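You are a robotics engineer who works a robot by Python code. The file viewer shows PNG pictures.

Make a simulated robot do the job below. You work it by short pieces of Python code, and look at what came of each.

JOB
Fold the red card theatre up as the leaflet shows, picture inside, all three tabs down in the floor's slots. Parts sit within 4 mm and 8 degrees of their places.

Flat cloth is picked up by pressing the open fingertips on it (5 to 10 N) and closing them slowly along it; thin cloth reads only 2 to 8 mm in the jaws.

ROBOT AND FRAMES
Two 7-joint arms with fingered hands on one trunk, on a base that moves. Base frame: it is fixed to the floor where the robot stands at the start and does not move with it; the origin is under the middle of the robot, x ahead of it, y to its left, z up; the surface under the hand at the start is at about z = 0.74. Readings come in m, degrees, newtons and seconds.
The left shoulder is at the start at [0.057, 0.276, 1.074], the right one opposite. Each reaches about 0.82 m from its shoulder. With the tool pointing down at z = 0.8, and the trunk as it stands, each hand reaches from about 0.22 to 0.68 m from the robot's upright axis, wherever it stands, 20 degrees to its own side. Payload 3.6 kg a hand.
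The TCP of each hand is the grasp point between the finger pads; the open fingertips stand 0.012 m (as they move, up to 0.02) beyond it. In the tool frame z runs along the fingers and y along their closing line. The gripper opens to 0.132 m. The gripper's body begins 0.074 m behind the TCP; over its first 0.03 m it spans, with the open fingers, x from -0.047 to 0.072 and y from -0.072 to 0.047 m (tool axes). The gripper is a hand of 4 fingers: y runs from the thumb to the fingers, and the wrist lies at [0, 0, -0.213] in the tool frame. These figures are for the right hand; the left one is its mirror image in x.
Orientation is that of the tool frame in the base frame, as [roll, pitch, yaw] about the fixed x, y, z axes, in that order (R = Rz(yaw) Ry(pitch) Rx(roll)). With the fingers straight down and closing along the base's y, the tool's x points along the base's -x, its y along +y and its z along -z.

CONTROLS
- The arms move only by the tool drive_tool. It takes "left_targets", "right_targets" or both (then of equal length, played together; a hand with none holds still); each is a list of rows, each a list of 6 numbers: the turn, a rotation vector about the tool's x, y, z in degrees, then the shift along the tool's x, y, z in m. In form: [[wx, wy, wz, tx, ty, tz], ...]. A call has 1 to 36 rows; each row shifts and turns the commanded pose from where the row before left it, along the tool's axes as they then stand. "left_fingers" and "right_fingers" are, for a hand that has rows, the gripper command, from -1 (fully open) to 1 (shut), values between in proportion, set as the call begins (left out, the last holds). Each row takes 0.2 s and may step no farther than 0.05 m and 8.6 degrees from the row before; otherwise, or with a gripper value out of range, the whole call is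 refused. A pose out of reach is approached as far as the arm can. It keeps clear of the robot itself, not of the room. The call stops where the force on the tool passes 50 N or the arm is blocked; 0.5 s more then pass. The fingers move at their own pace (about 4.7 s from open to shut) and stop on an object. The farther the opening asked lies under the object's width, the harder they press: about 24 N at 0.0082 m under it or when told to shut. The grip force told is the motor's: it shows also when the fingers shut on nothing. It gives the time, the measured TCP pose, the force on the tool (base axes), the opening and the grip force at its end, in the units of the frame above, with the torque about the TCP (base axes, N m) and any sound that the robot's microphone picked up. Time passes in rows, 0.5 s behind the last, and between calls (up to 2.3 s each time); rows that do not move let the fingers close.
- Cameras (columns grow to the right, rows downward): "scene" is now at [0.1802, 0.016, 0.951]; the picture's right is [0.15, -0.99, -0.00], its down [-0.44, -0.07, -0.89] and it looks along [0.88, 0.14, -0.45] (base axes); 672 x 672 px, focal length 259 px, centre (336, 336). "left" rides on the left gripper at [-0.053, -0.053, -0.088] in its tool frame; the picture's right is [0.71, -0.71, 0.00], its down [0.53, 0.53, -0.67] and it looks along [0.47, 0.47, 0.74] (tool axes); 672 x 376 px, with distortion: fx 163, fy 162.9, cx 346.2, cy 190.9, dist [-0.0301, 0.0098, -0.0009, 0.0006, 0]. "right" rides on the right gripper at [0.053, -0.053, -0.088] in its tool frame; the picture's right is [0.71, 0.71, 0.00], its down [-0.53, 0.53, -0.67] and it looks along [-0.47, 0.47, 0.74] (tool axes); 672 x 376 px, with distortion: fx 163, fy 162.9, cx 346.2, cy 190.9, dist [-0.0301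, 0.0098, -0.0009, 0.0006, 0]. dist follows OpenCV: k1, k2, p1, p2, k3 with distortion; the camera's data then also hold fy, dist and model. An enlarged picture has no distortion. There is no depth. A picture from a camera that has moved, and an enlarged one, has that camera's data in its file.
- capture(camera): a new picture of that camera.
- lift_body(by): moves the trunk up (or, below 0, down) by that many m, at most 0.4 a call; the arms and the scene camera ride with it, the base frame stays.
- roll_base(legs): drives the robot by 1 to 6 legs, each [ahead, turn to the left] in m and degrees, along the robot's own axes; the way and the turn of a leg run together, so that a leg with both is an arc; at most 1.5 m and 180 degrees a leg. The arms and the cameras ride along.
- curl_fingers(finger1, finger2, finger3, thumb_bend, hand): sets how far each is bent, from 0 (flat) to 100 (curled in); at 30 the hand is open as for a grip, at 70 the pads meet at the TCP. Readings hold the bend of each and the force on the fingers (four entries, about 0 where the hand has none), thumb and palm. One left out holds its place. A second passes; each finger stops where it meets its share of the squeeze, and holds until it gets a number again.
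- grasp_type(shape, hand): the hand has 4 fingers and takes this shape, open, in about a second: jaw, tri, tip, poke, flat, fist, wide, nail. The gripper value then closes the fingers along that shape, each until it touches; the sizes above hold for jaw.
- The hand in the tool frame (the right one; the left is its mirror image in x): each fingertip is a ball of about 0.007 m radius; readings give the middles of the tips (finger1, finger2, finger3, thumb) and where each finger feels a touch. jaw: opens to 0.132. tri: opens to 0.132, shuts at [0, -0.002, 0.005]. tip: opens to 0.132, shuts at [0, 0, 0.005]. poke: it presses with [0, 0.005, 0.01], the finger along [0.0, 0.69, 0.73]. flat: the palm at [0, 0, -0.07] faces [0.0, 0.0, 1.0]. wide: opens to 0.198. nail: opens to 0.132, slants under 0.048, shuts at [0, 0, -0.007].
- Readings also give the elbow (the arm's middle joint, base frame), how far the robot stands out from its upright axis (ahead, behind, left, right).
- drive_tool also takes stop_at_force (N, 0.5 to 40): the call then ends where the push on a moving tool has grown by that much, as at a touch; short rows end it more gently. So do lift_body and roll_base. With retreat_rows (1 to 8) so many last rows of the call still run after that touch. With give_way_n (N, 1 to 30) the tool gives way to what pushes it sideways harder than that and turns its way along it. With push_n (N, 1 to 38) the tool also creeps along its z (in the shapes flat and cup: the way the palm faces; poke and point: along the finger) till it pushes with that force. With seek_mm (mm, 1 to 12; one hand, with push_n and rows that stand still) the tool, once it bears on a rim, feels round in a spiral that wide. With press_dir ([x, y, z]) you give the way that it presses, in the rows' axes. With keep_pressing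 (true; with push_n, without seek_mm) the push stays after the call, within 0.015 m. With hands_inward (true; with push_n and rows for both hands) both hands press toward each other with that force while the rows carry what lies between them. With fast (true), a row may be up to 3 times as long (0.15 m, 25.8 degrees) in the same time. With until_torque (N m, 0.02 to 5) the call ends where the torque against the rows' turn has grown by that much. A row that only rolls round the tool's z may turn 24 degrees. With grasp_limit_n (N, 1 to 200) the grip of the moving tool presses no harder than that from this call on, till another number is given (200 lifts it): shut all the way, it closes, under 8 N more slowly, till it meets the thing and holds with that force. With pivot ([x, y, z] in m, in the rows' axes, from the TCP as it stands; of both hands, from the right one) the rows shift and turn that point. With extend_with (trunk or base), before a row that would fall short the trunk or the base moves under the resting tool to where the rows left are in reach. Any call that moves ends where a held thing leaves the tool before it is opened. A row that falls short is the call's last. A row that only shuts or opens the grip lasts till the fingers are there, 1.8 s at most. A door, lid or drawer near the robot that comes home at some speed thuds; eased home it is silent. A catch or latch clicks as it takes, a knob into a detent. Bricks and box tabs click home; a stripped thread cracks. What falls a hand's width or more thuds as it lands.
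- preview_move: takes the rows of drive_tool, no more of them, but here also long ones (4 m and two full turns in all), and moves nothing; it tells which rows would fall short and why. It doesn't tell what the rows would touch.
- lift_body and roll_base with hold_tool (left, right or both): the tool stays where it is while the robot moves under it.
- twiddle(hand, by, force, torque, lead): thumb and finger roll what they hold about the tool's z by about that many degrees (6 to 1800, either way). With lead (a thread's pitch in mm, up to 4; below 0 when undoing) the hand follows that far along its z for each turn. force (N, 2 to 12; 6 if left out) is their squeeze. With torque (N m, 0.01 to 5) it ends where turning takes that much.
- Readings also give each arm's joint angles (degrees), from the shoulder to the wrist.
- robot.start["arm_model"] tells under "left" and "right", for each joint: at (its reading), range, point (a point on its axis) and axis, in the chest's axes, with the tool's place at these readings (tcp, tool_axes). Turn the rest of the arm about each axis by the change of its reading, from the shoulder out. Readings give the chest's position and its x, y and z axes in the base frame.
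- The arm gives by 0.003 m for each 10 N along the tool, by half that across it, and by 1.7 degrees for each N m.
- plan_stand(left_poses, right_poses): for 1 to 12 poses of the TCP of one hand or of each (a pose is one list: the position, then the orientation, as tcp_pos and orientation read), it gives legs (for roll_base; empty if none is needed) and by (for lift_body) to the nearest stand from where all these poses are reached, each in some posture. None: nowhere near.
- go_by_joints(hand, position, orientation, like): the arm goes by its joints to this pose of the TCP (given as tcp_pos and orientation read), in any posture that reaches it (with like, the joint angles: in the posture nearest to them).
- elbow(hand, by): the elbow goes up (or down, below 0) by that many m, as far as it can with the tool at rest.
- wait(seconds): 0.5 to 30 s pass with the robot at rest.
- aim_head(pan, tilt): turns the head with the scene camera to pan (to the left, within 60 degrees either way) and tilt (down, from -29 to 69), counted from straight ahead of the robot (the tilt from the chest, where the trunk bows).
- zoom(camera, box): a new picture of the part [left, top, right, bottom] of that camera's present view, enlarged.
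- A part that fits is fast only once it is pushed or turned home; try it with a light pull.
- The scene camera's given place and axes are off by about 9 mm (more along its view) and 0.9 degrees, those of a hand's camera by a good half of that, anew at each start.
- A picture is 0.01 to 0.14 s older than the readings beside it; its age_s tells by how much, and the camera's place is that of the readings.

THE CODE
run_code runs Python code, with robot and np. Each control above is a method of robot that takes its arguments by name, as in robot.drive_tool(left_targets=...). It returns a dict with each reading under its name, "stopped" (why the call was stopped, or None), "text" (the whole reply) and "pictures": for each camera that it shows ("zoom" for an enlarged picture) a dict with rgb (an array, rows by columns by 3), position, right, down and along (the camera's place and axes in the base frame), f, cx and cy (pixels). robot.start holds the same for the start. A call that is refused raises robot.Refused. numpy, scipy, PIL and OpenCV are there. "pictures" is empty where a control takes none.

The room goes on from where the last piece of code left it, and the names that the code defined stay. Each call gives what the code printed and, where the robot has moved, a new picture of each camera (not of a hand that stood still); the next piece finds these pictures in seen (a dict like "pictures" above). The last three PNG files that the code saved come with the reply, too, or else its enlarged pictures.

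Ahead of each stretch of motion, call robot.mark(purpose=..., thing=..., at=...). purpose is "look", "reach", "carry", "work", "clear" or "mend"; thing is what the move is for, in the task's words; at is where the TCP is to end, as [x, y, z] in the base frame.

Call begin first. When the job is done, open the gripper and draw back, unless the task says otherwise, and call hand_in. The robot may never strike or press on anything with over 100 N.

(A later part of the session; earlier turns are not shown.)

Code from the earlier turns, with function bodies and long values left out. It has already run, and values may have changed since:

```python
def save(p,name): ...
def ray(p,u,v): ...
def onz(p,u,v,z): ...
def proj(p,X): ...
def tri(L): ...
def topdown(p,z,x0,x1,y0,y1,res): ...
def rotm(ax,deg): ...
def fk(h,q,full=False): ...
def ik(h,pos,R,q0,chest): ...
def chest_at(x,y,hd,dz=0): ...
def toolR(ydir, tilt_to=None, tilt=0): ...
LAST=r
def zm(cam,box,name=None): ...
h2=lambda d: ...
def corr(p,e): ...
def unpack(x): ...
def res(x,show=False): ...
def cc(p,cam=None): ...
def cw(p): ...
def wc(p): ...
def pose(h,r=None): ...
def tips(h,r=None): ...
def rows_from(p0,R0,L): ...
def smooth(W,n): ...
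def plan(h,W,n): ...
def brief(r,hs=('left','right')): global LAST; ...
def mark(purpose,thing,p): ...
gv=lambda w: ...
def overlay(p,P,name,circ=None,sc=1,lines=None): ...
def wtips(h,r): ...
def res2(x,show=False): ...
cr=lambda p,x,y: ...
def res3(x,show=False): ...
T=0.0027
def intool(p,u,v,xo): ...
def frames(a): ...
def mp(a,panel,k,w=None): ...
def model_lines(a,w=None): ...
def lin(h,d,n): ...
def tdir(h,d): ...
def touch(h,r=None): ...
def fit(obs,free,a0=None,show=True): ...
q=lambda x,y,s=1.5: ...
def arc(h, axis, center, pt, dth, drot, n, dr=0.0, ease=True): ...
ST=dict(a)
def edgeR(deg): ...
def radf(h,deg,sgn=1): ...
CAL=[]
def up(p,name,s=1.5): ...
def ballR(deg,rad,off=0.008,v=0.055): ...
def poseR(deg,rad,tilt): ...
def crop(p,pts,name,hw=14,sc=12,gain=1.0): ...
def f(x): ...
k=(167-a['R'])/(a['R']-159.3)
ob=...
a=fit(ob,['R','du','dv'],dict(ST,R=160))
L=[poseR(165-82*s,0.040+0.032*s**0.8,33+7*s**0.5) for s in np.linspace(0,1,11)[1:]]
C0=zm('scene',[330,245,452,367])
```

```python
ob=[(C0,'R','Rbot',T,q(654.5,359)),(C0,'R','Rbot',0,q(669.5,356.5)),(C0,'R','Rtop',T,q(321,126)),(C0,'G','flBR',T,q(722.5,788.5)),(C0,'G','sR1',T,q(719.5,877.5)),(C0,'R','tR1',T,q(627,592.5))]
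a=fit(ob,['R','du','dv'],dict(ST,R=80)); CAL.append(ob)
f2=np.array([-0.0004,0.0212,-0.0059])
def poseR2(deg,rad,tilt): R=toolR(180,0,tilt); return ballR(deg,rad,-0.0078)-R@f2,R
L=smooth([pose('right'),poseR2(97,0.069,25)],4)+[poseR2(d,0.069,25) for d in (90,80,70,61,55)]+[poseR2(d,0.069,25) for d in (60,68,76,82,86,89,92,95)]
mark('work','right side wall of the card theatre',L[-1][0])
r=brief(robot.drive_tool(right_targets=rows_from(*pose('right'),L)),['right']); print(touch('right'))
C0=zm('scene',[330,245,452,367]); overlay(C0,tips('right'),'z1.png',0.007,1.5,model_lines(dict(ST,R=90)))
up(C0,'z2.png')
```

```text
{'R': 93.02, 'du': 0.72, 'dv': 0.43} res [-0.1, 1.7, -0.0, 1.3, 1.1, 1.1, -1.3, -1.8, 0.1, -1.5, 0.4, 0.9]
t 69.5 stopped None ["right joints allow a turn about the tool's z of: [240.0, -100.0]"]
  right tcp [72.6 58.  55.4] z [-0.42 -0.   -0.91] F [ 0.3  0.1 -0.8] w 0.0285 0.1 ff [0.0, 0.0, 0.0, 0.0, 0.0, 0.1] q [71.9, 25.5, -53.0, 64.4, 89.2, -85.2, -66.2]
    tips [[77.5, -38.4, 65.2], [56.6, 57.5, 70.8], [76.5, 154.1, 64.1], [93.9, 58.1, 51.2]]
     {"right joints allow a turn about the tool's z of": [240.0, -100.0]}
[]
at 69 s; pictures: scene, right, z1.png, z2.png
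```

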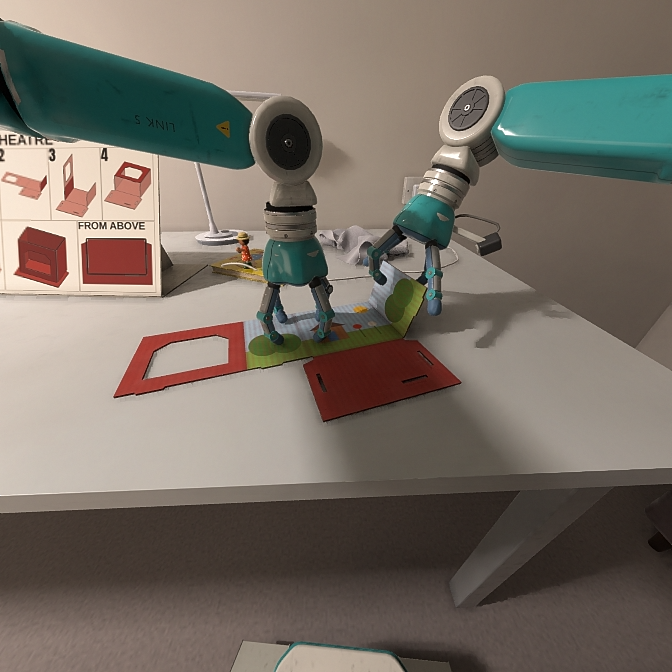

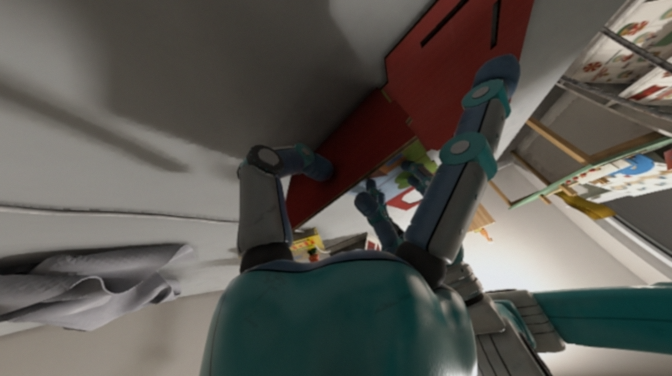

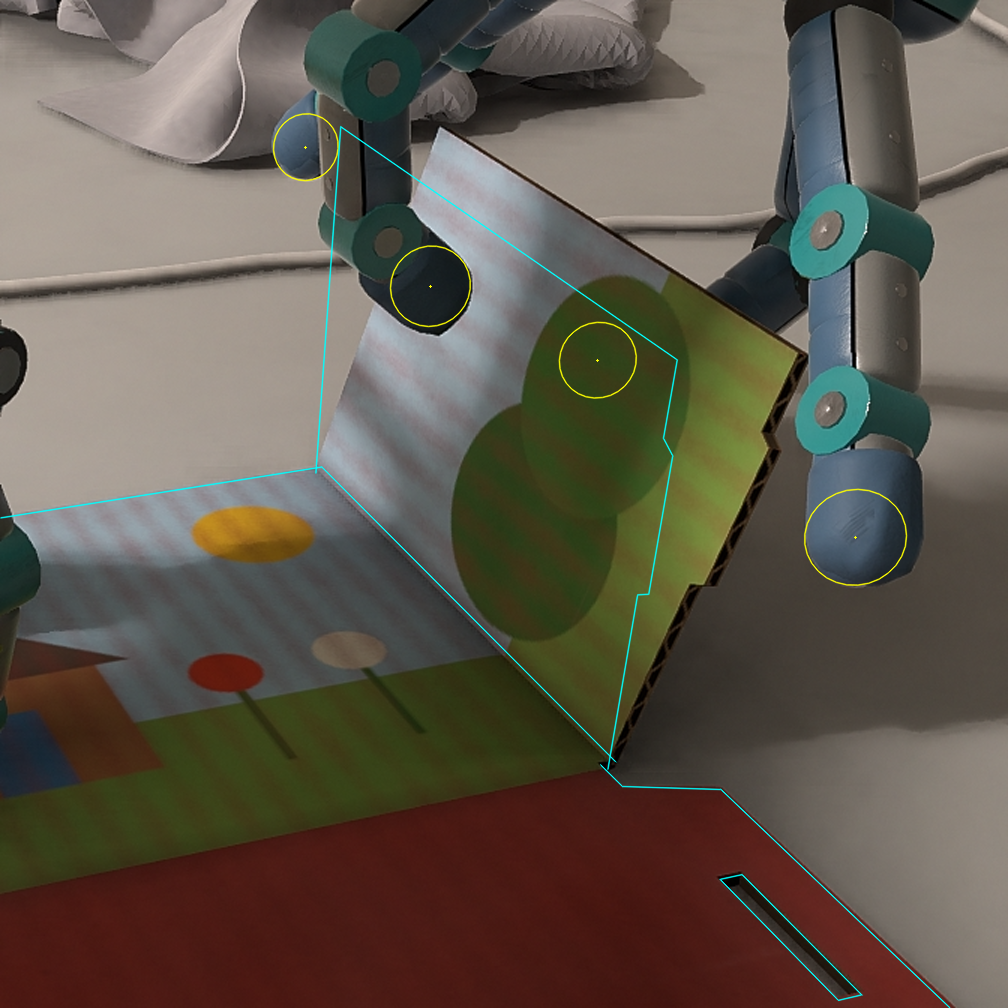

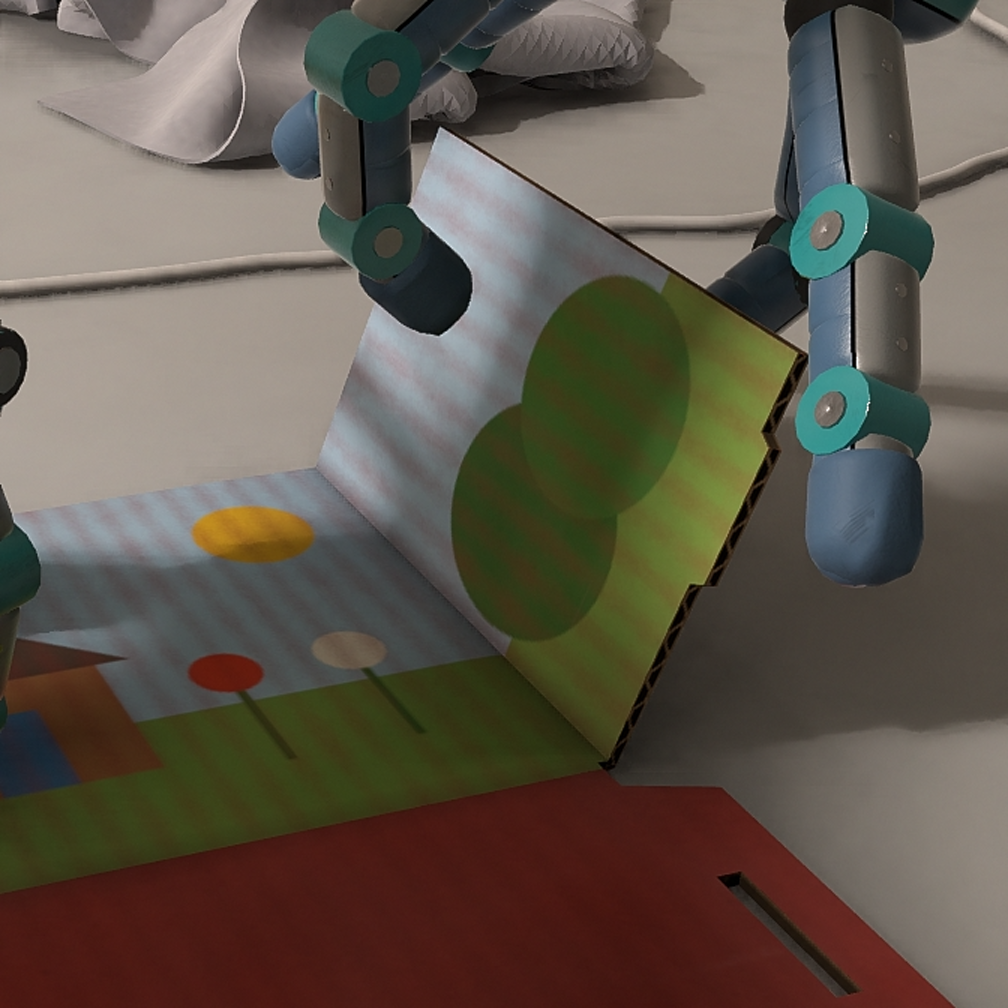

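```python
ob=[(C0,'R','Rbot',T,q(796,354)),(C0,'R','Rtop',T,q(439,127)),(C0,'G','flBR',T,q(721,788)),(C0,'G','sR1',T,q(718,877)),(C0,'R','tR1',T,q(690,586))]
a=fit(ob,['R','du','dv'],dict(ST,R=80)); CAL.append(ob)
L=smooth([pose('right'),(pose('right')[0]+[-0.0138,0,0.016],pose('right')[1])],6)
mark('work','right side wall of the card theatre',L[-1][0])
r=brief(robot.drive_tool(right_targets=rows_from(*pose('right'),L)),['right']); print(touch('right'))
C0=zm('scene',[330,245,452,367]); overlay(C0,tips('right'),'z1.png',0.007,1.5,model_lines(dict(ST,R=90)))
up(C0,'z2.png')
```

```text
{'R': 73.16, 'du': 0.67, 'dv': 0.14} res [-0.1, 1.1, 0.0, 0.4, -0.4, -1.2, 1.0, -0.8, -0.5, 1.2]
t 71.1 stopped None ["right joints allow a turn about the tool's z of: [230.0, -100.0]"]
  right tcp [58.5 55.8 69.9] z [-0.42 -0.   -0.91] F [ 0.5  0.1 -0.4] w 0.0285 0.1 ff [0.0, 0.0, 0.0, 0.0, 0.1, 0.1] q [73.1, 25.1, -52.5, 66.1, 89.4, -86.1, -63.3]
    tips [[63.4, -40.6, 79.7], [42.5, 55.3, 85.3], [62.4, 151.9, 78.6], [79.8, 55.9, 65.7]]
     {"right joints allow a turn about the tool's z of": [230.0, -100.0]}
[]
at 71 s; pictures: scene, right, z1.png, z2.png
```

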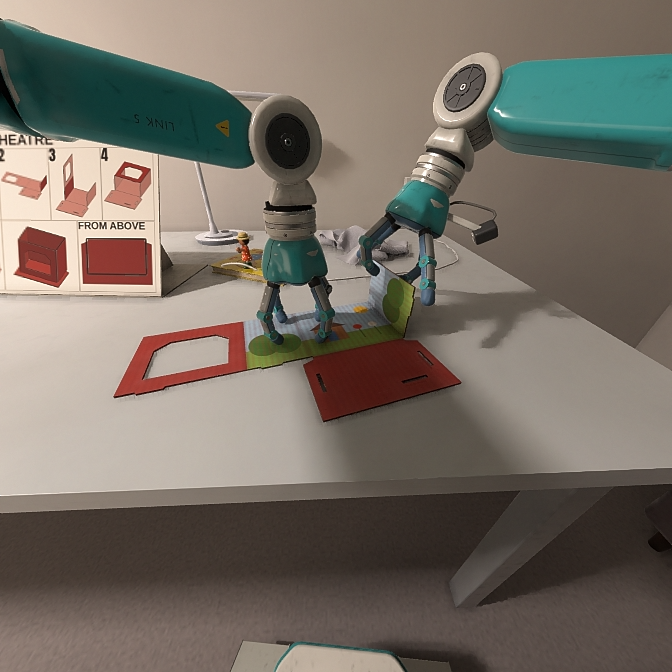

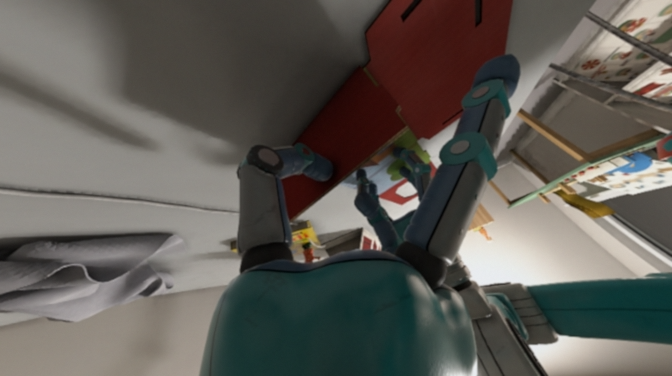

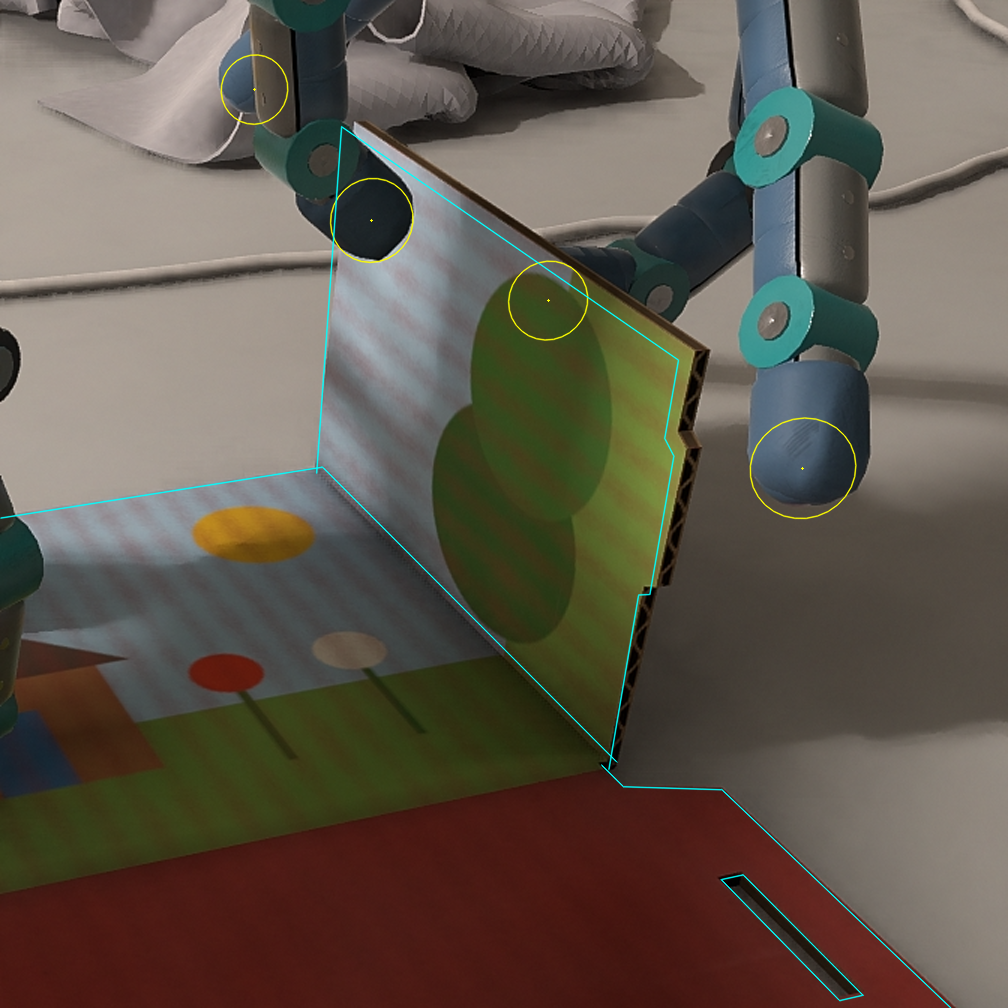

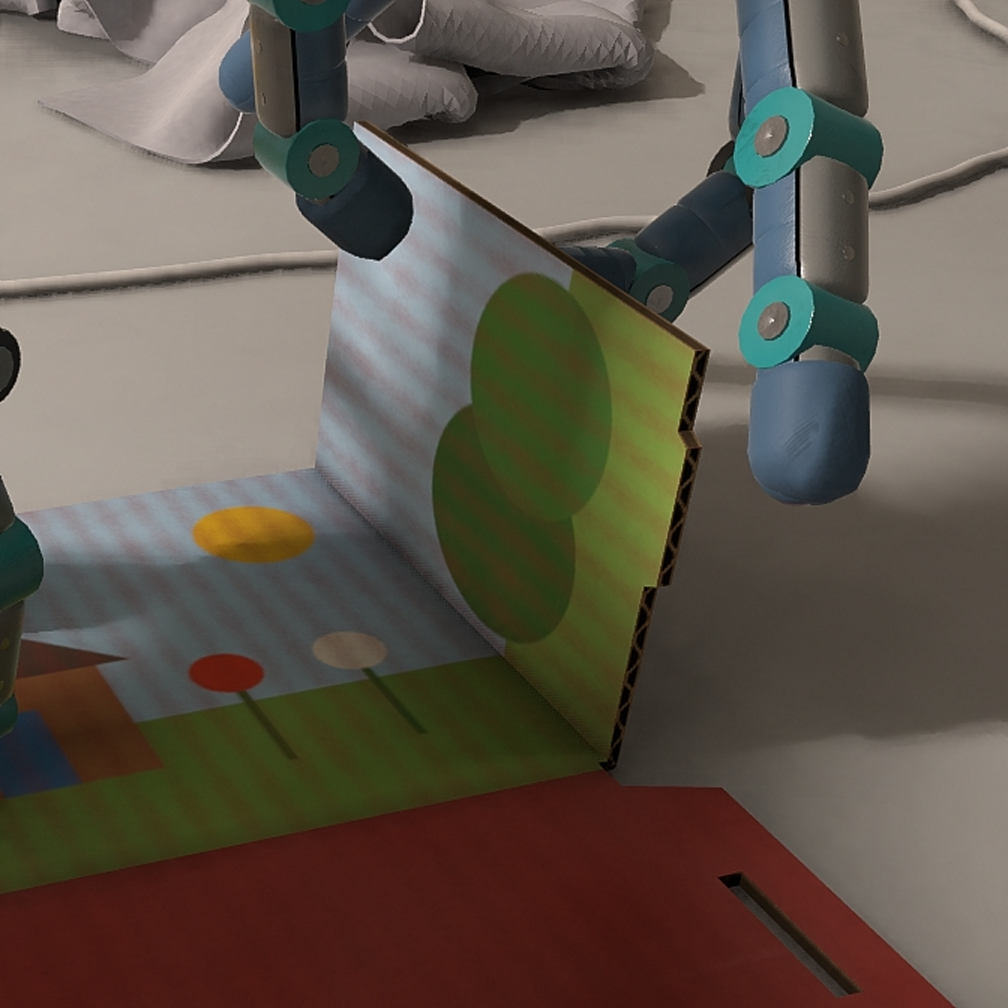

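```python
ob=[(C0,'R','Rbot',T,q(695,351.5)),(C0,'R','Rtop',T,q(354,123)),(C0,'G','flBR',T,q(722,788)),(C0,'G','sR1',T,q(719,877)),(C0,'R','tR1',T,q(645,588))]
a=fit(ob,['R','du','dv'],dict(ST,R=80)); CAL.append(ob)
d=np.radians(90.1-a['R'])*0.064; print(d)
r=brief(robot.drive_tool(right_targets=lin('right',[-d,0,0],3)+[[0]*6]*1+lin('right',[0.007,0,0.003],3)),['right'])
C0=zm('scene',[330,245,452,367]); overlay(C0,tips('right'),'z1.png',0.007,1.5,model_lines(dict(ST,R=90)))
up(C0,'z2.png')
```

```text
{'R': 87.67, 'du': 0.64, 'dv': 0.31} res [-0.3, 1.9, 0.7, -0.0, -0.9, -1.3, 0.5, -1.0, -0.0, 1.3]
0.002717580349287929
t 73.0 stopped None ["right joints allow a turn about the tool's z of: [230.0, -100.0]"]
  right tcp [63.1 57.  74.2] z [-0.42 -0.   -0.91] F [ 0.2  1.  -1.3] w 0.0285 0.0 ff [0.0, 0.0, 0.1, 0.0, 0.1, 0.0] q [73.8, 25.8, -53.6, 65.8, 90.8, -85.7, -63.8]
    tips [[68.0, -39.4, 84.0], [47.1, 56.5, 89.6], [67.0, 153.1, 82.9], [84.4, 57.1, 70.0]]
     {"right joints allow a turn about the tool's z of": [230.0, -100.0]}
at 73 s; pictures: scene, right, z1.png, z2.png
```

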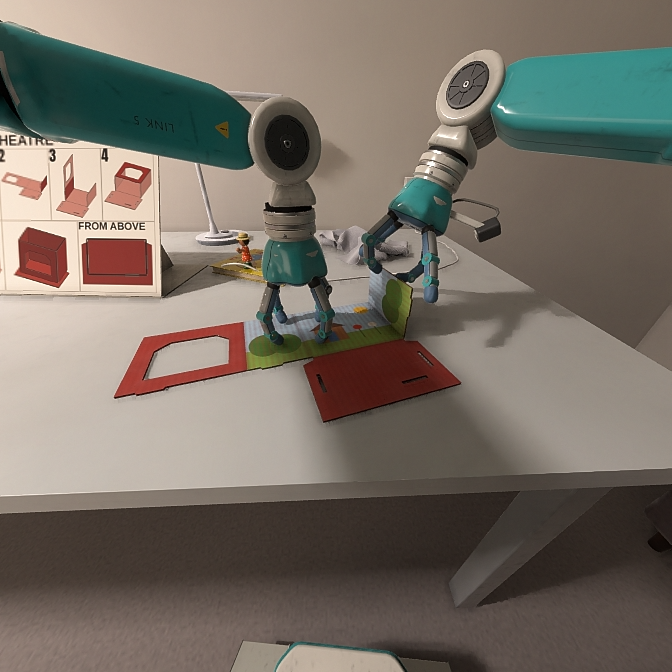

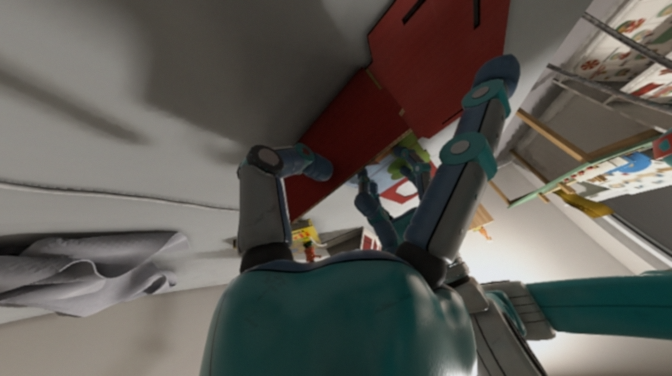

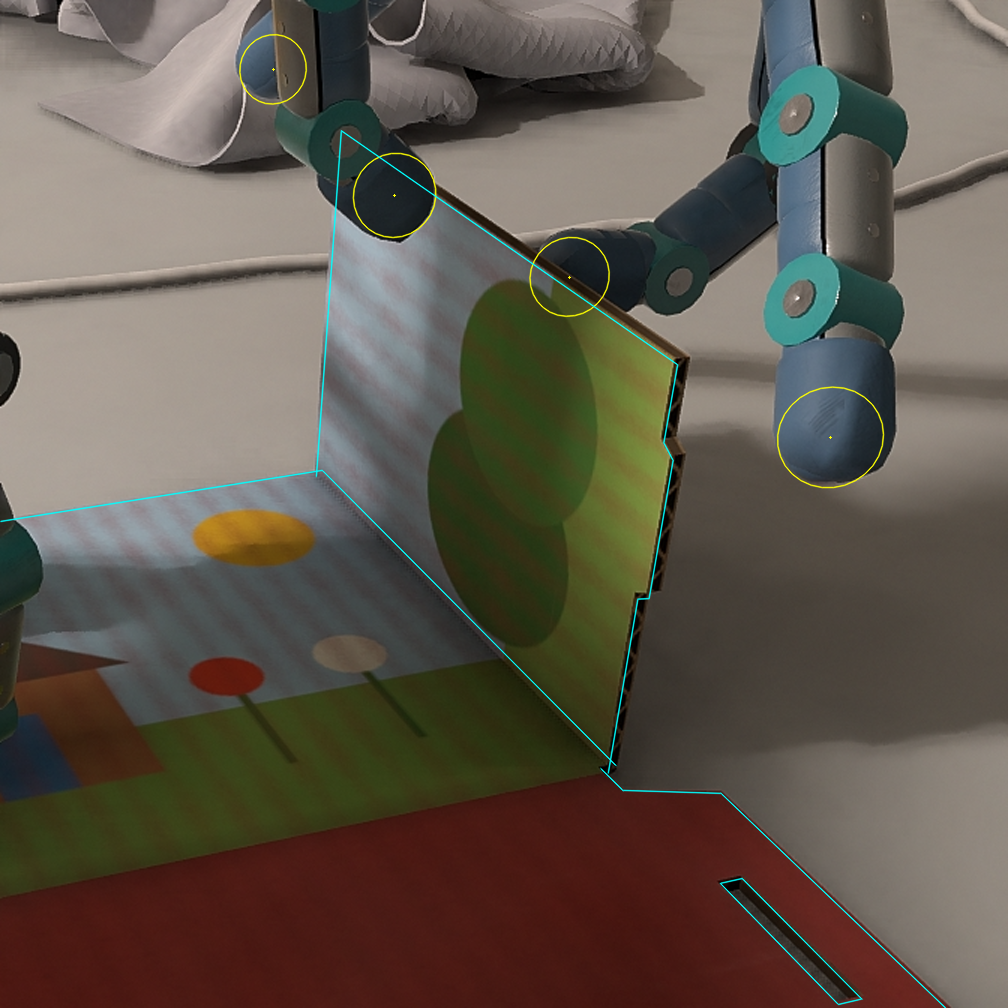

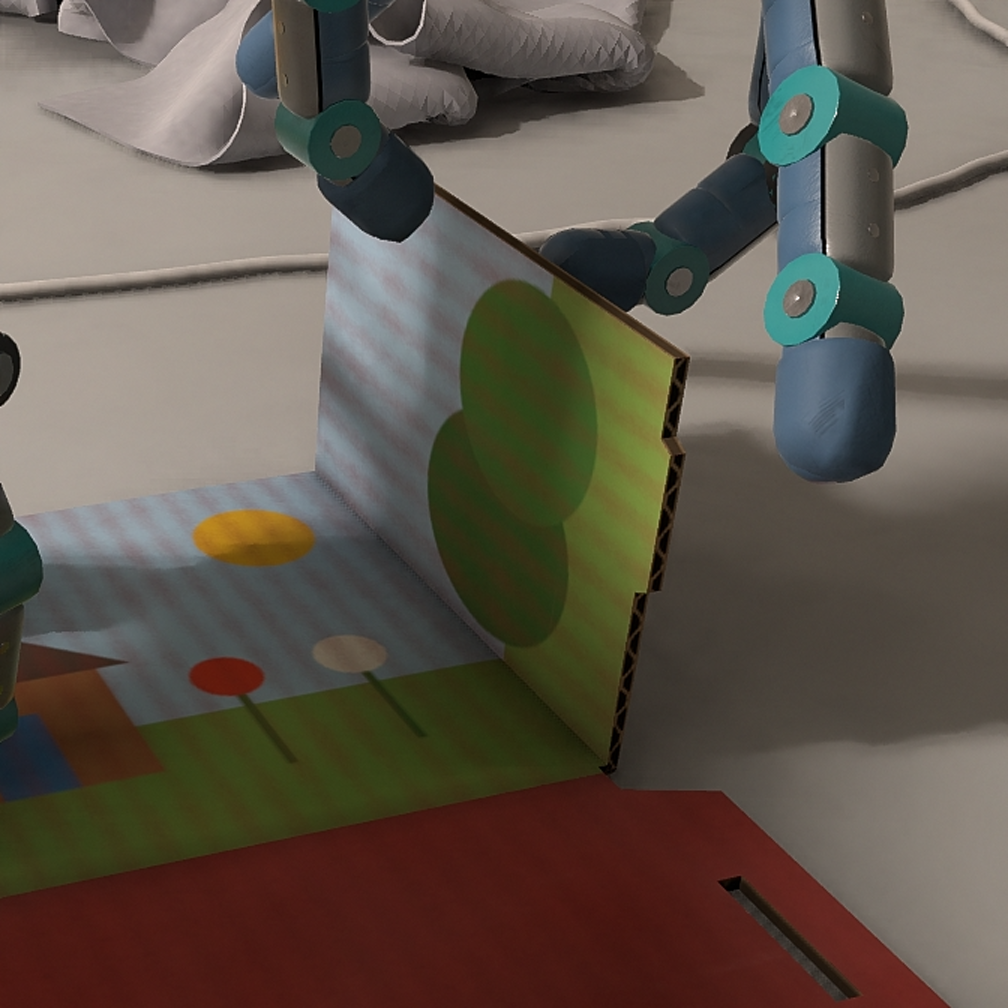

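```python
ob=[(C0,'R','Rbot',T,q(674.5,359)),(C0,'R','Rbot',0,q(689.5,357)),(C0,'G','flBR',T,q(721,791.5)),(C0,'G','sR1',T,q(718,881)),(C0,'R','tR1',T,q(635.5,594))]
a=fit(ob,['R','du','dv'],dict(ST,R=80)); CAL.append(ob)
ST=dict(R=a['R'],du=0.0003,dv=-0.0003)
Rh=toolR(135,90,2); tipsJ=np.array([[0.073,0,0.005],[0,0.073,0.005],[-0.073,0,0.005],[0,-0.073,0.005]])
ph=np.array([0.0245,-0.095,T+0.0075])-Rh@(tipsJ[1]+tipsJ[2])/2
print(ph,ph+tipsJ@Rh.T)
pr_,Rr_=pose('right'); pl_,Rl_=pose('left')
RW=[(pr_+[0.004,-0.01,0.028],Rr_),(np.array([0.05,-0.07,0.10]),toolR(160,0,12)),(ph+[0,0,0.035],Rh)]
LW=[(pl_+[-0.005,0,0.02],Rl_),(np.array([-0.17,0.075,0.06]),toolR(195))]
lr=plan('left',LW,15); rr=plan('right',RW,15)
print(robot.preview_move(left_targets=lr,right_targets=rr)['text'])
Ln=toolR(180,180,9); pln=np.array([-0.3045,0.088,0.013])-Ln@f2
print(robot.preview_move(left_targets=plan('left',[(pln,Ln)],15),right_targets=plan('right',RW+[(ph,Rh)],15))['text'])
for p_,R_ in smooth([pose('right')]+RW,15): print(np.round((p_+np.array(LAST['right_fingertips'])@R_.T)*1000).tolist())
```

```text
{'R': 90.13, 'du': 0.63, 'dv': 0.43} res [0.2, 1.6, 0.2, 1.4, -1.1, -1.5, 0.3, -1.5, 0.2, 0.9]
[ 0.0245 -0.1464  0.017 ] [[-0.0271 -0.1982  0.0138]
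 [-0.0271 -0.095   0.0102]
 [ 0.0761 -0.095   0.0102]
 [ 0.0761 -0.1982  0.0138]]
every row is in reach
left fingertips at the last pose, as now bent (base frame): [[0.596, 0.32, 0.788], [0.54, 0.312, 0.788], [0.548, 0.256, 0.788], [0.604, 0.264, 0.787]]
right fingertips at the last pose, as now bent (base frame): [[0.42, 0.011, 0.804], [0.517, 0.019, 0.798], [0.61, -0.015, 0.8], [0.512, -0.023, 0.798]]
every row is in reach
left fingertips at the last pose, as now bent (base frame): [[0.545, 0.409, 0.739], [0.49, 0.416, 0.732], [0.482, 0.36, 0.738], [0.538, 0.353, 0.744]]
right fingertips at the last pose, as now bent (base frame): [[0.42, 0.011, 0.769], [0.517, 0.019, 0.763], [0.61, -0.015, 0.765], [0.512, -0.023, 0.763]]
[[70.0, -43.0, 98.0], [49.0, 53.0, 104.0], [69.0, 150.0, 97.0], [87.0, 53.0, 84.0]]
[[72.0, -49.0, 112.0], [51.0, 47.0, 118.0], [71.0, 143.0, 111.0], [88.0, 47.0, 98.0]]
[[67.0, -60.0, 113.0], [50.0, 37.0, 117.0], [74.0, 133.0, 110.0], [88.0, 36.0, 99.0]]
[[61.0, -75.0, 115.0], [48.0, 22.0, 116.0], [77.0, 116.0, 108.0], [87.0, 19.0, 99.0]]
[[52.0, -95.0, 116.0], [45.0, 3.0, 116.0], [80.0, 96.0, 107.0], [84.0, -3.0, 100.0]]
[[43.0, -117.0, 117.0], [41.0, -19.0, 114.0], [81.0, 71.0, 106.0], [80.0, -27.0, 100.0]]
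[[32.0, -139.0, 117.0], [37.0, -41.0, 113.0], [83.0, 46.0, 104.0], [76.0, -52.0, 101.0]]
[[22.0, -158.0, 117.0], [33.0, -60.0, 111.0], [84.0, 24.0, 103.0], [71.0, -74.0, 101.0]]
[[9.0, -172.0, 115.0], [29.0, -76.0, 108.0], [87.0, 3.0, 101.0], [66.0, -93.0, 99.0]]
[[-3.0, -184.0, 108.0], [25.0, -90.0, 101.0], [90.0, -16.0, 95.0], [61.0, -110.0, 94.0]]
[[-14.0, -194.0, 99.0], [21.0, -103.0, 91.0], [91.0, -34.0, 87.0], [56.0, -126.0, 86.0]]
[[-24.0, -202.0, 88.0], [17.0, -113.0, 81.0], [92.0, -49.0, 78.0], [51.0, -138.0, 77.0]]
[[-33.0, -208.0, 79.0], [14.0, -121.0, 72.0], [93.0, -62.0, 70.0], [46.0, -149.0, 69.0]]
[[-39.0, -212.0, 71.0], [11.0, -128.0, 64.0], [93.0, -72.0, 64.0], [42.0, -156.0, 62.0]]
[[-44.0, -214.0, 65.0], [9.0, -132.0, 59.0], [93.0, -78.0, 60.0], [39.0, -161.0, 58.0]]
at 73 s; pictures: scene
```

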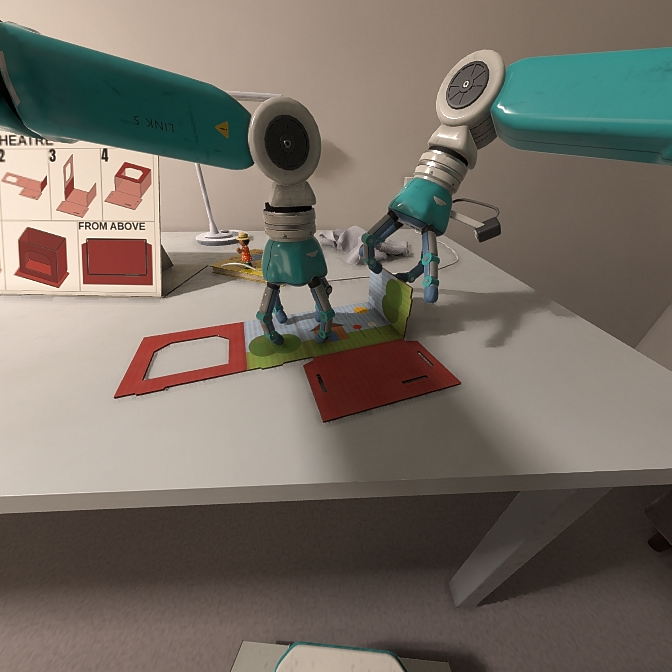

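```python
LW=[(pl_+[0,0,0.022],Rl_),(np.array([-0.17,0.075,0.065]),toolR(195))]
mark('reach',"floor's front strip, to hold it down",RW[-1][0])
r=brief(robot.drive_tool(left_targets=plan('left',LW,15),right_targets=plan('right',RW,15),right_fingers=-1))
r=robot.grasp_type(shape='jaw',hand='right')
r=brief(robot.grasp_type(shape='nail',hand='left'))
C0=zm('scene',[100,150,560,610]); overlay(C0,list(tips('right'))+list(tips('left')),'z1.png',0.007,2,model_lines(ST))
```

```text
t 76.5 stopped None ["left joints allow a turn about the tool's z of: [180.0, -150.0]", "right joints allow a turn about the tool's z of: [140.0, -200.0]"]
  left tcp [-171.3   75.7   56.9] z [-0.01  0.01 -1.  ] F [-0.5  0.4  1. ] w 0.0659 0.1 ff [0.0, 0.0, 0.2, 0.1, 0.0, 0.0] q [80.7, 51.9, -77.8, 104.4, -94.0, 81.3, 17.2]
    tips [[-182.1, 114.2, 51.8], [-210.0, 65.7, 51.3], [-160.7, 36.7, 51.3], [-132.9, 86.6, 50.7]]
     {"left joints allow a turn about the tool's z of": [180.0, -150.0]}
  right tcp [  22.7 -146.8   50.5] z [-0.   -0.03 -1.  ] F [-0.2  0.7  1. ] w 0.131 0.1 ff [0.1, 0.0, 0.1, 0.1, 0.0, 0.0] q [69.3, 33.7, -65.9, 121.3, 76.2, -99.1, 29.9]
    tips [[-45.7, -214.3, 63.2], [-29.4, -95.6, 43.9], [91.1, -79.0, 58.3], [74.3, -198.9, 48.0]]
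     {"right joints allow a turn about the tool's z of": [140.0, -200.0]}
t 78.3 stopped None []
  left tcp [-171.2   75.4   56.4] z [-0.01  0.01 -1.  ] F [-0.5 -0.3  0. ] w 0.1311 0.1 ff [0.0, 0.0, 0.0, 0.0, 0.0, 0.0] q [80.6, 51.8, -77.8, 104.5, -94.0, 81.2, 17.2]
    tips [[-195.0, 164.1, 63.3], [-240.1, 56.5, 49.7], [-147.0, -13.8, 61.2], [-102.8, 94.6, 50.7]]
  right tcp [  22.8 -146.6   50.7] z [-0.   -0.03 -1.  ] F [-0.9  0.8 -0.9] w 0.1311 0.1 ff [0.0, 0.0, 0.1, 0.0, 0.1, 0.1] q [69.3, 33.8, -65.8, 121.2, 76.2, -99.0, 29.8]
    tips [[-28.9, -197.6, 47.4], [-29.3, -95.4, 44.1], [74.5, -95.0, 44.0], [74.3, -198.7, 48.2]]
at 78 s; pictures: scene, right, left, z1.png
```

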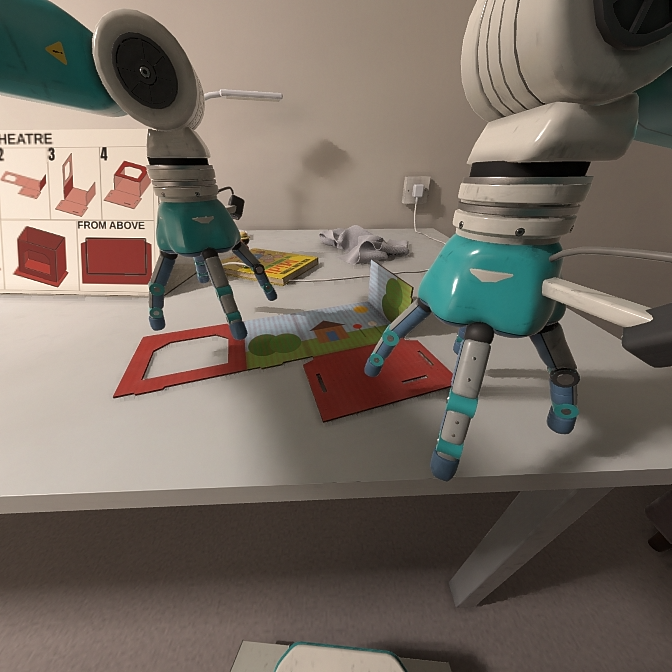

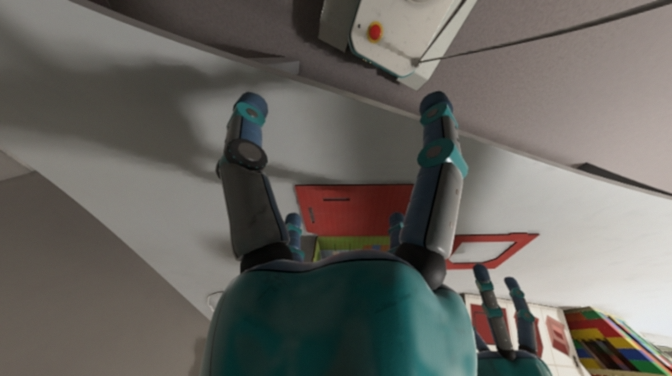

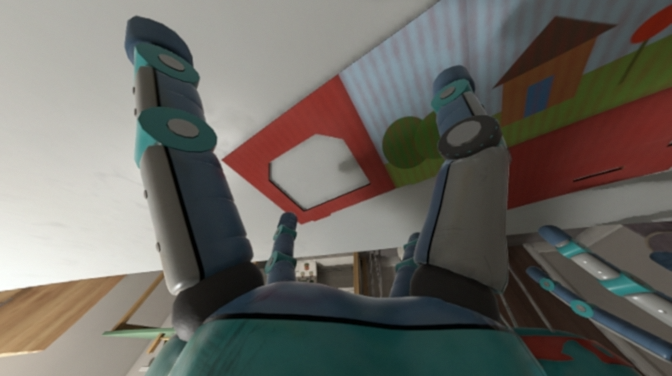

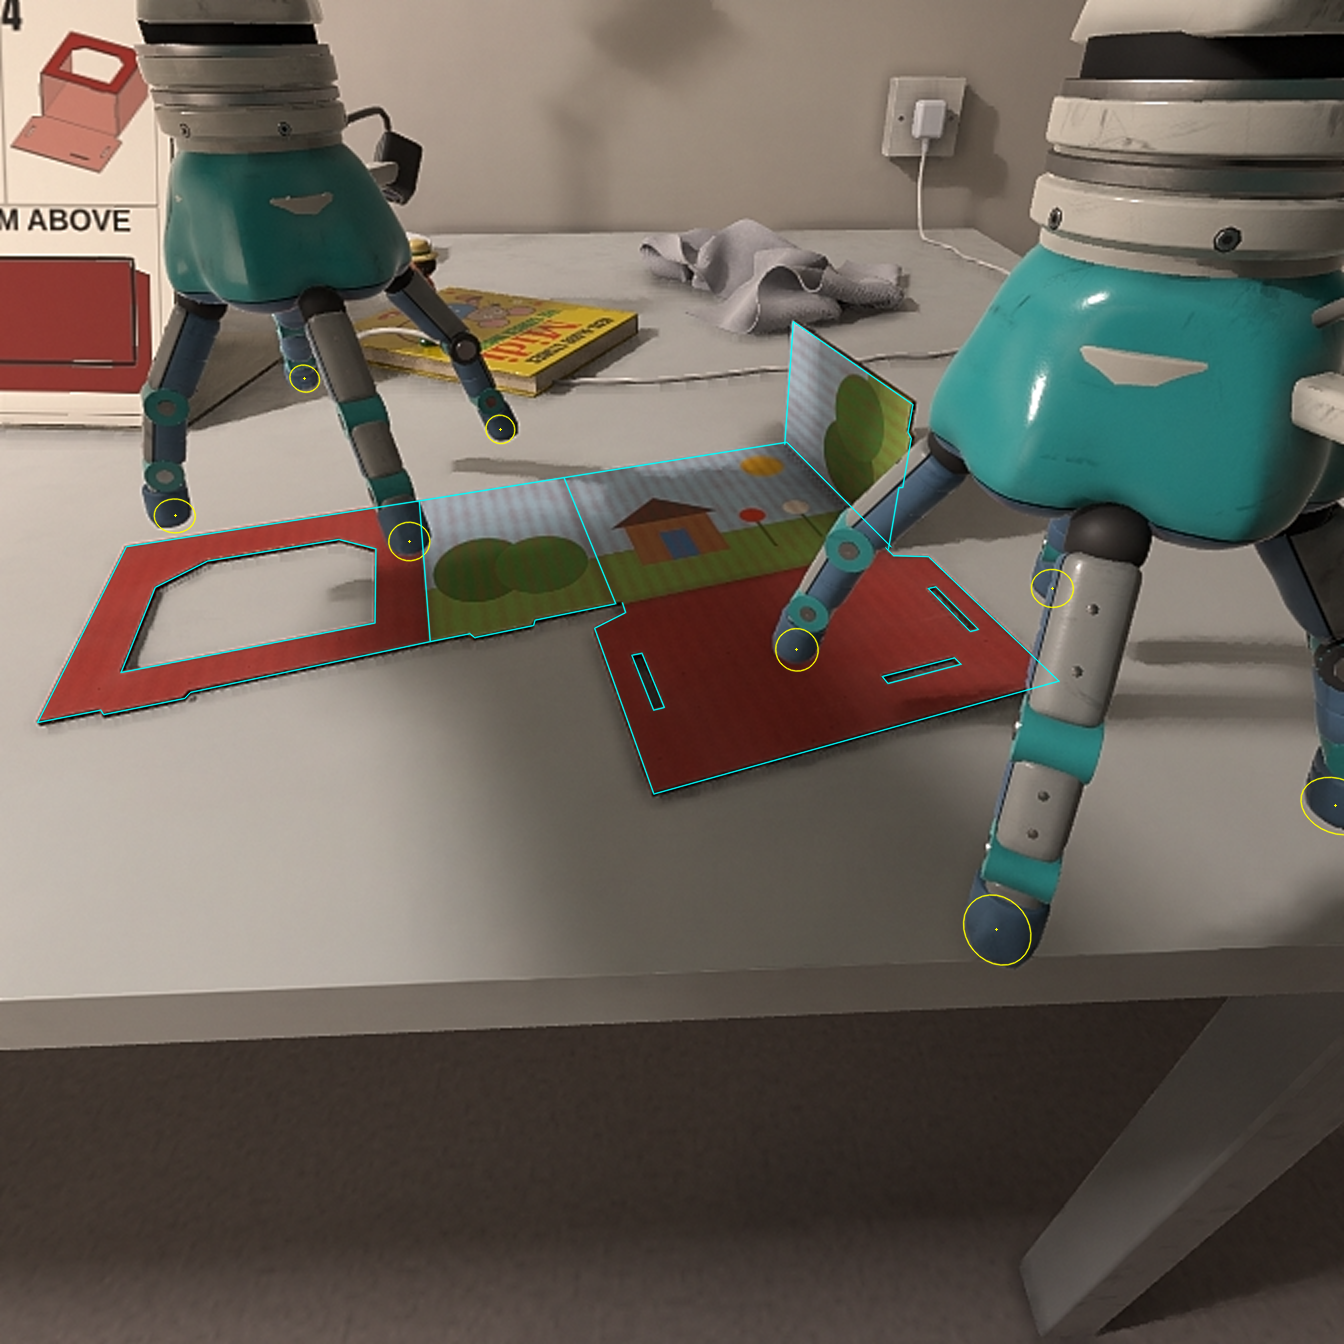

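```python
pln=np.array([-0.3055,0.088,0.020])-Ln@f2
mark('reach',"floor's front strip, to hold it down",ph)
r=brief(robot.drive_tool(left_targets=plan('left',[(np.array([-0.255,0.085,0.048]),toolR(184,180,6)),(pln,Ln)],19),right_targets=plan('right',[(ph+[0,0,0.006],Rh)],19),left_fingers=gv(0.028)))
r=brief(robot.drive_tool(right_targets=lin('right',[0,0,-0.010],6),stop_at_force=3),['right']); print(touch('right'))
C0=zm('scene',[296,280,468,452]); overlay(C0,tips('right'),'z1.png',0.007,1.5,model_lines(ST))
```

```text
t 82.6 stopped None ["left joints allow a turn about the tool's z of: [160.0, -180.0]", "right joints allow a turn about the tool's z of: [150.0, -200.0]"]
  left tcp [-284.6   87.9   18.4] z [ 0.16 -0.   -0.99] F [-0.7 -0.5  0.7] w 0.0291 0.1 ff [0.1, 0.1, 0.0, 0.1, 0.0, 0.1] q [66.3, 74.1, -75.6, 115.2, -95.8, 64.8, -11.5]
    tips [[-286.6, 183.5, 27.3], [-305.9, 88.3, 22.7], [-286.2, -5.1, 25.6], [-264.4, 88.1, 28.9]]
     {"left joints allow a turn about the tool's z of": [160.0, -180.0]}
  right tcp [  24.4 -144.5   23.9] z [-0.   -0.03 -1.  ] F [ 0.5 -0.2  0.2] w 0.1311 0.0 ff [0.0, 0.0, 0.0, 0.1, 0.0, 0.0] q [66.8, 33.4, -68.5, 119.5, 72.2, -96.7, 28.1]
    tips [[-27.3, -195.6, 20.6], [-27.8, -93.3, 17.3], [76.0, -92.9, 17.2], [75.9, -196.6, 21.4]]
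     {"right joints allow a turn about the tool's z of": [150.0, -200.0]}
t 84.6 stopped stopped in row 6 (right hand): the force on the tool changed by as much as was asked; the commanded pose now lies on the row's line, as far along as the tool got ["right joints allow a turn about the tool's z of: [150.0, -200.0]", "stopped in row 6 (right hand): the force on the tool changed by as much as was asked; the commanded pose now lies on the row's line, as far along as the tool got"]
  right tcp [  25.6 -146.7   14.9] z [-0.   -0.03 -1.  ] F [-0.7  0.5  1.6] w 0.1311 0.0 ff [0.1, 0.9, 1.4, 0.1, 0.0, 0.0] q [66.0, 33.3, -69.4, 119.3, 70.8, -96.0, 27.9]
    tips [[-26.1, -197.8, 11.4], [-26.5, -95.5, 8.6], [78.9, -94.6, 8.3], [77.1, -198.8, 12.2]]
     {'right_touch': [None, [0.0001, 0.0729, 0.0111], [-0.0737, -0.0003, 0.0103], None], "right joints allow a turn about the tool's z of": [150.0, -200.0]}
[None, [-25.9, -95.4, 2.5], [78.0, -95.3, 3.1], None]
at 85 s; pictures: scene, right, left, z1.png
```

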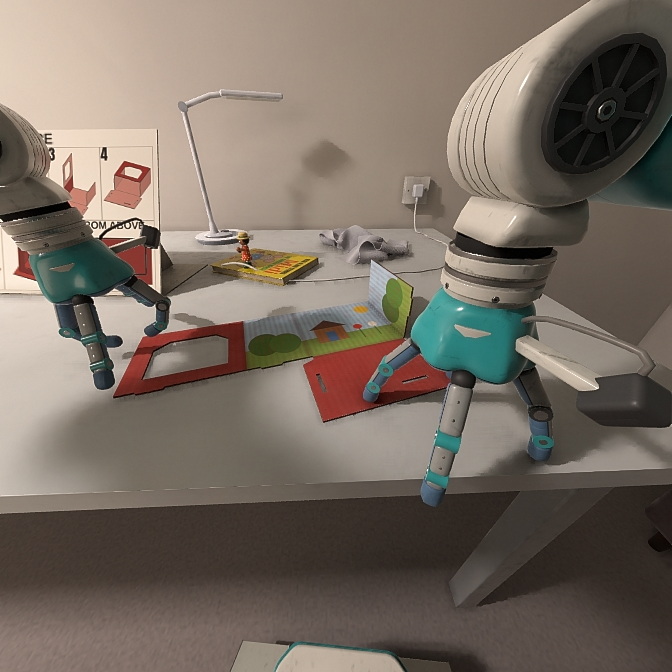

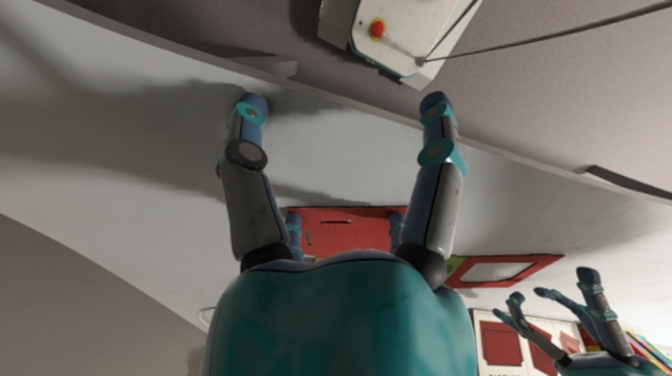

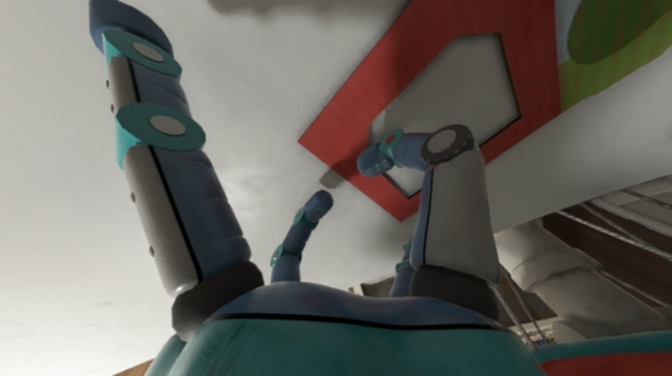

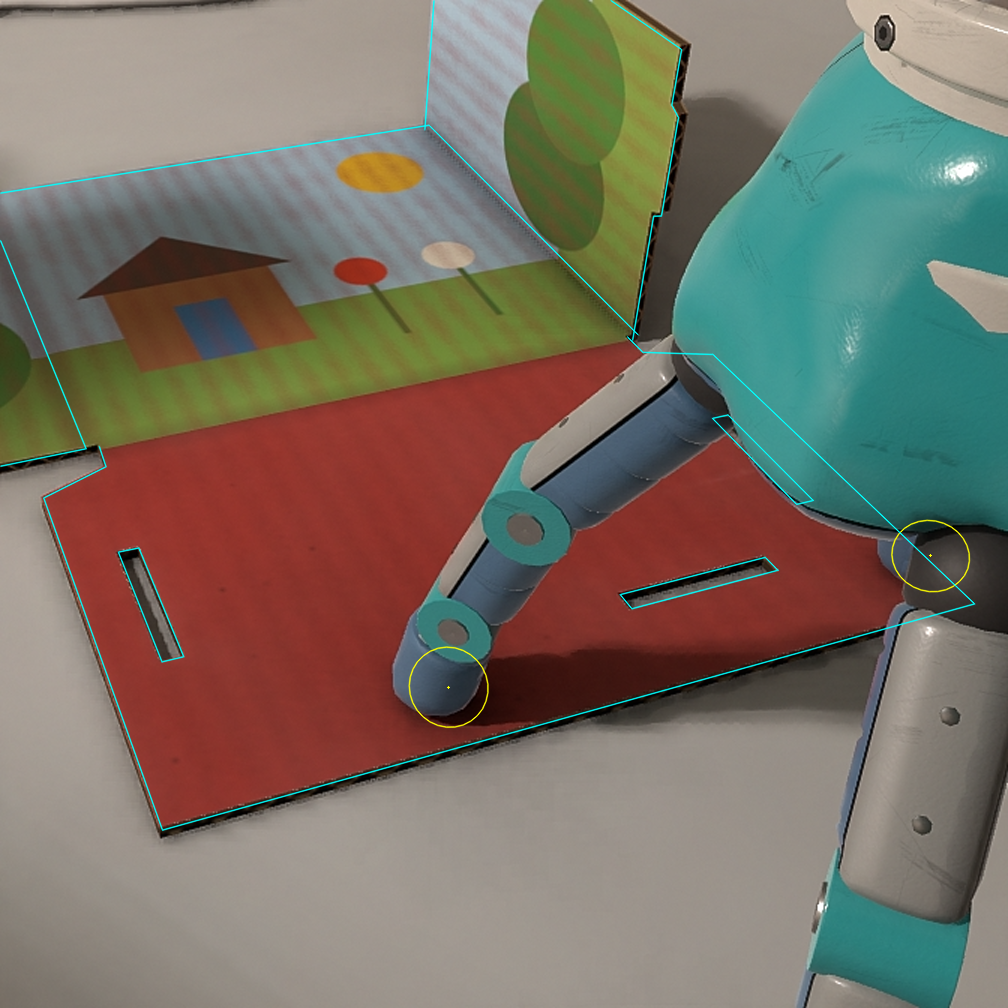

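```python
r=brief(robot.drive_tool(right_targets=[[0]*6]*5,push_n=22,press_dir=tdir('right',[0,0,-1]),keep_pressing=True),['right']); print(touch('right'))
mark('reach',"front panel's free edge",[-0.282,0.088,0.003])
r=brief(robot.drive_tool(left_targets=lin('left',[0.002,0,-0.011],3)+lin('left',[0,0,-0.009],7),stop_at_force=2)); print(touch('left'))
C0=zm('scene',[296,280,468,452]); overlay(C0,tips('right'),'z1.png',0.007,1.5,model_lines(ST))
C1=zm('scene',[70,295,182,407]); overlay(C1,tips('left'),'z2.png',0.007,1.5,model_lines(ST))
```

```text
t 85.8 stopped None ["right joints allow a turn about the tool's z of: [150.0, -200.0]"]
  right tcp [  23.4 -145.2   12.6] z [-0.  0. -1.] F [ 4.  -4.8 20.8] w 0.1306 0.0 ff [0.0, 13.5, 6.7, 0.0, 0.0, 0.0] q [65.4, 33.5, -69.9, 120.1, 68.7, -95.2, 28.4]
    tips [[-28.5, -195.9, 7.7], [-28.6, -93.5, 8.0], [75.9, -93.7, 8.4], [74.7, -197.3, 8.1]]
     {'right_mean force': [-1.45, -3.41, 15.06], 'right_still pressing with': 22, 'right_touch': [None, [0.0002, 0.0778, 0.0091], [-0.0769, 0.0002, 0.0093], None], "right joints allow a turn about the tool's z of": [150.0, -200.0]}
[None, [-31.5, -89.9, 4.0], [77.9, -91.0, 3.2], None]
t 88.4 stopped stopped in row 10 (left hand): the force on the tool changed by as much as was asked; the commanded pose now lies on the row's line, as far along as the tool got ["left joints allow a turn about the tool's z of: [160.0, -180.0]", "stopped in row 10 (left hand): the force on the tool changed by as much as was asked; the commanded pose now lies on the row's line, as far along as the tool got"]
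  left tcp [-283.5   85.2    2.4] z [ 0.16 -0.   -0.99] F [ 0.4 -0.1 -0.4] w 0.0292 0.0 ff [0.0, 0.2, 0.0, 0.0, 0.0, 0.0] q [64.7, 72.6, -76.3, 114.1, -97.9, 63.5, -11.1]
    tips [[-285.6, 180.8, 11.5], [-304.6, 85.2, 6.0], [-285.1, -7.8, 9.4], [-263.3, 85.4, 12.9]]
     {"left joints allow a turn about the tool's z of": [160.0, -180.0]}
  right tcp [  23.7 -144.8   12.8] z [-0.    0.01 -1.  ] F [ 2.5 -5.7 22.2] w 0.1311 0.0 ff [0.0, 11.1, 10.1, 0.0, 0.0, 0.1] q [65.5, 33.5, -70.0, 120.2, 68.5, -95.2, 28.2]
    tips [[-27.9, -195.7, 7.4], [-28.4, -93.4, 8.4], [75.9, -92.9, 7.6], [75.3, -196.8, 8.1]]
     {'right_still pressing with': 22, 'right_touch': [None, [-0.0001, 0.076, 0.0097], [-0.0763, 0.0003, 0.0089], None]}
[]
at 88 s; pictures: scene, left, z1.png, z2.png
```

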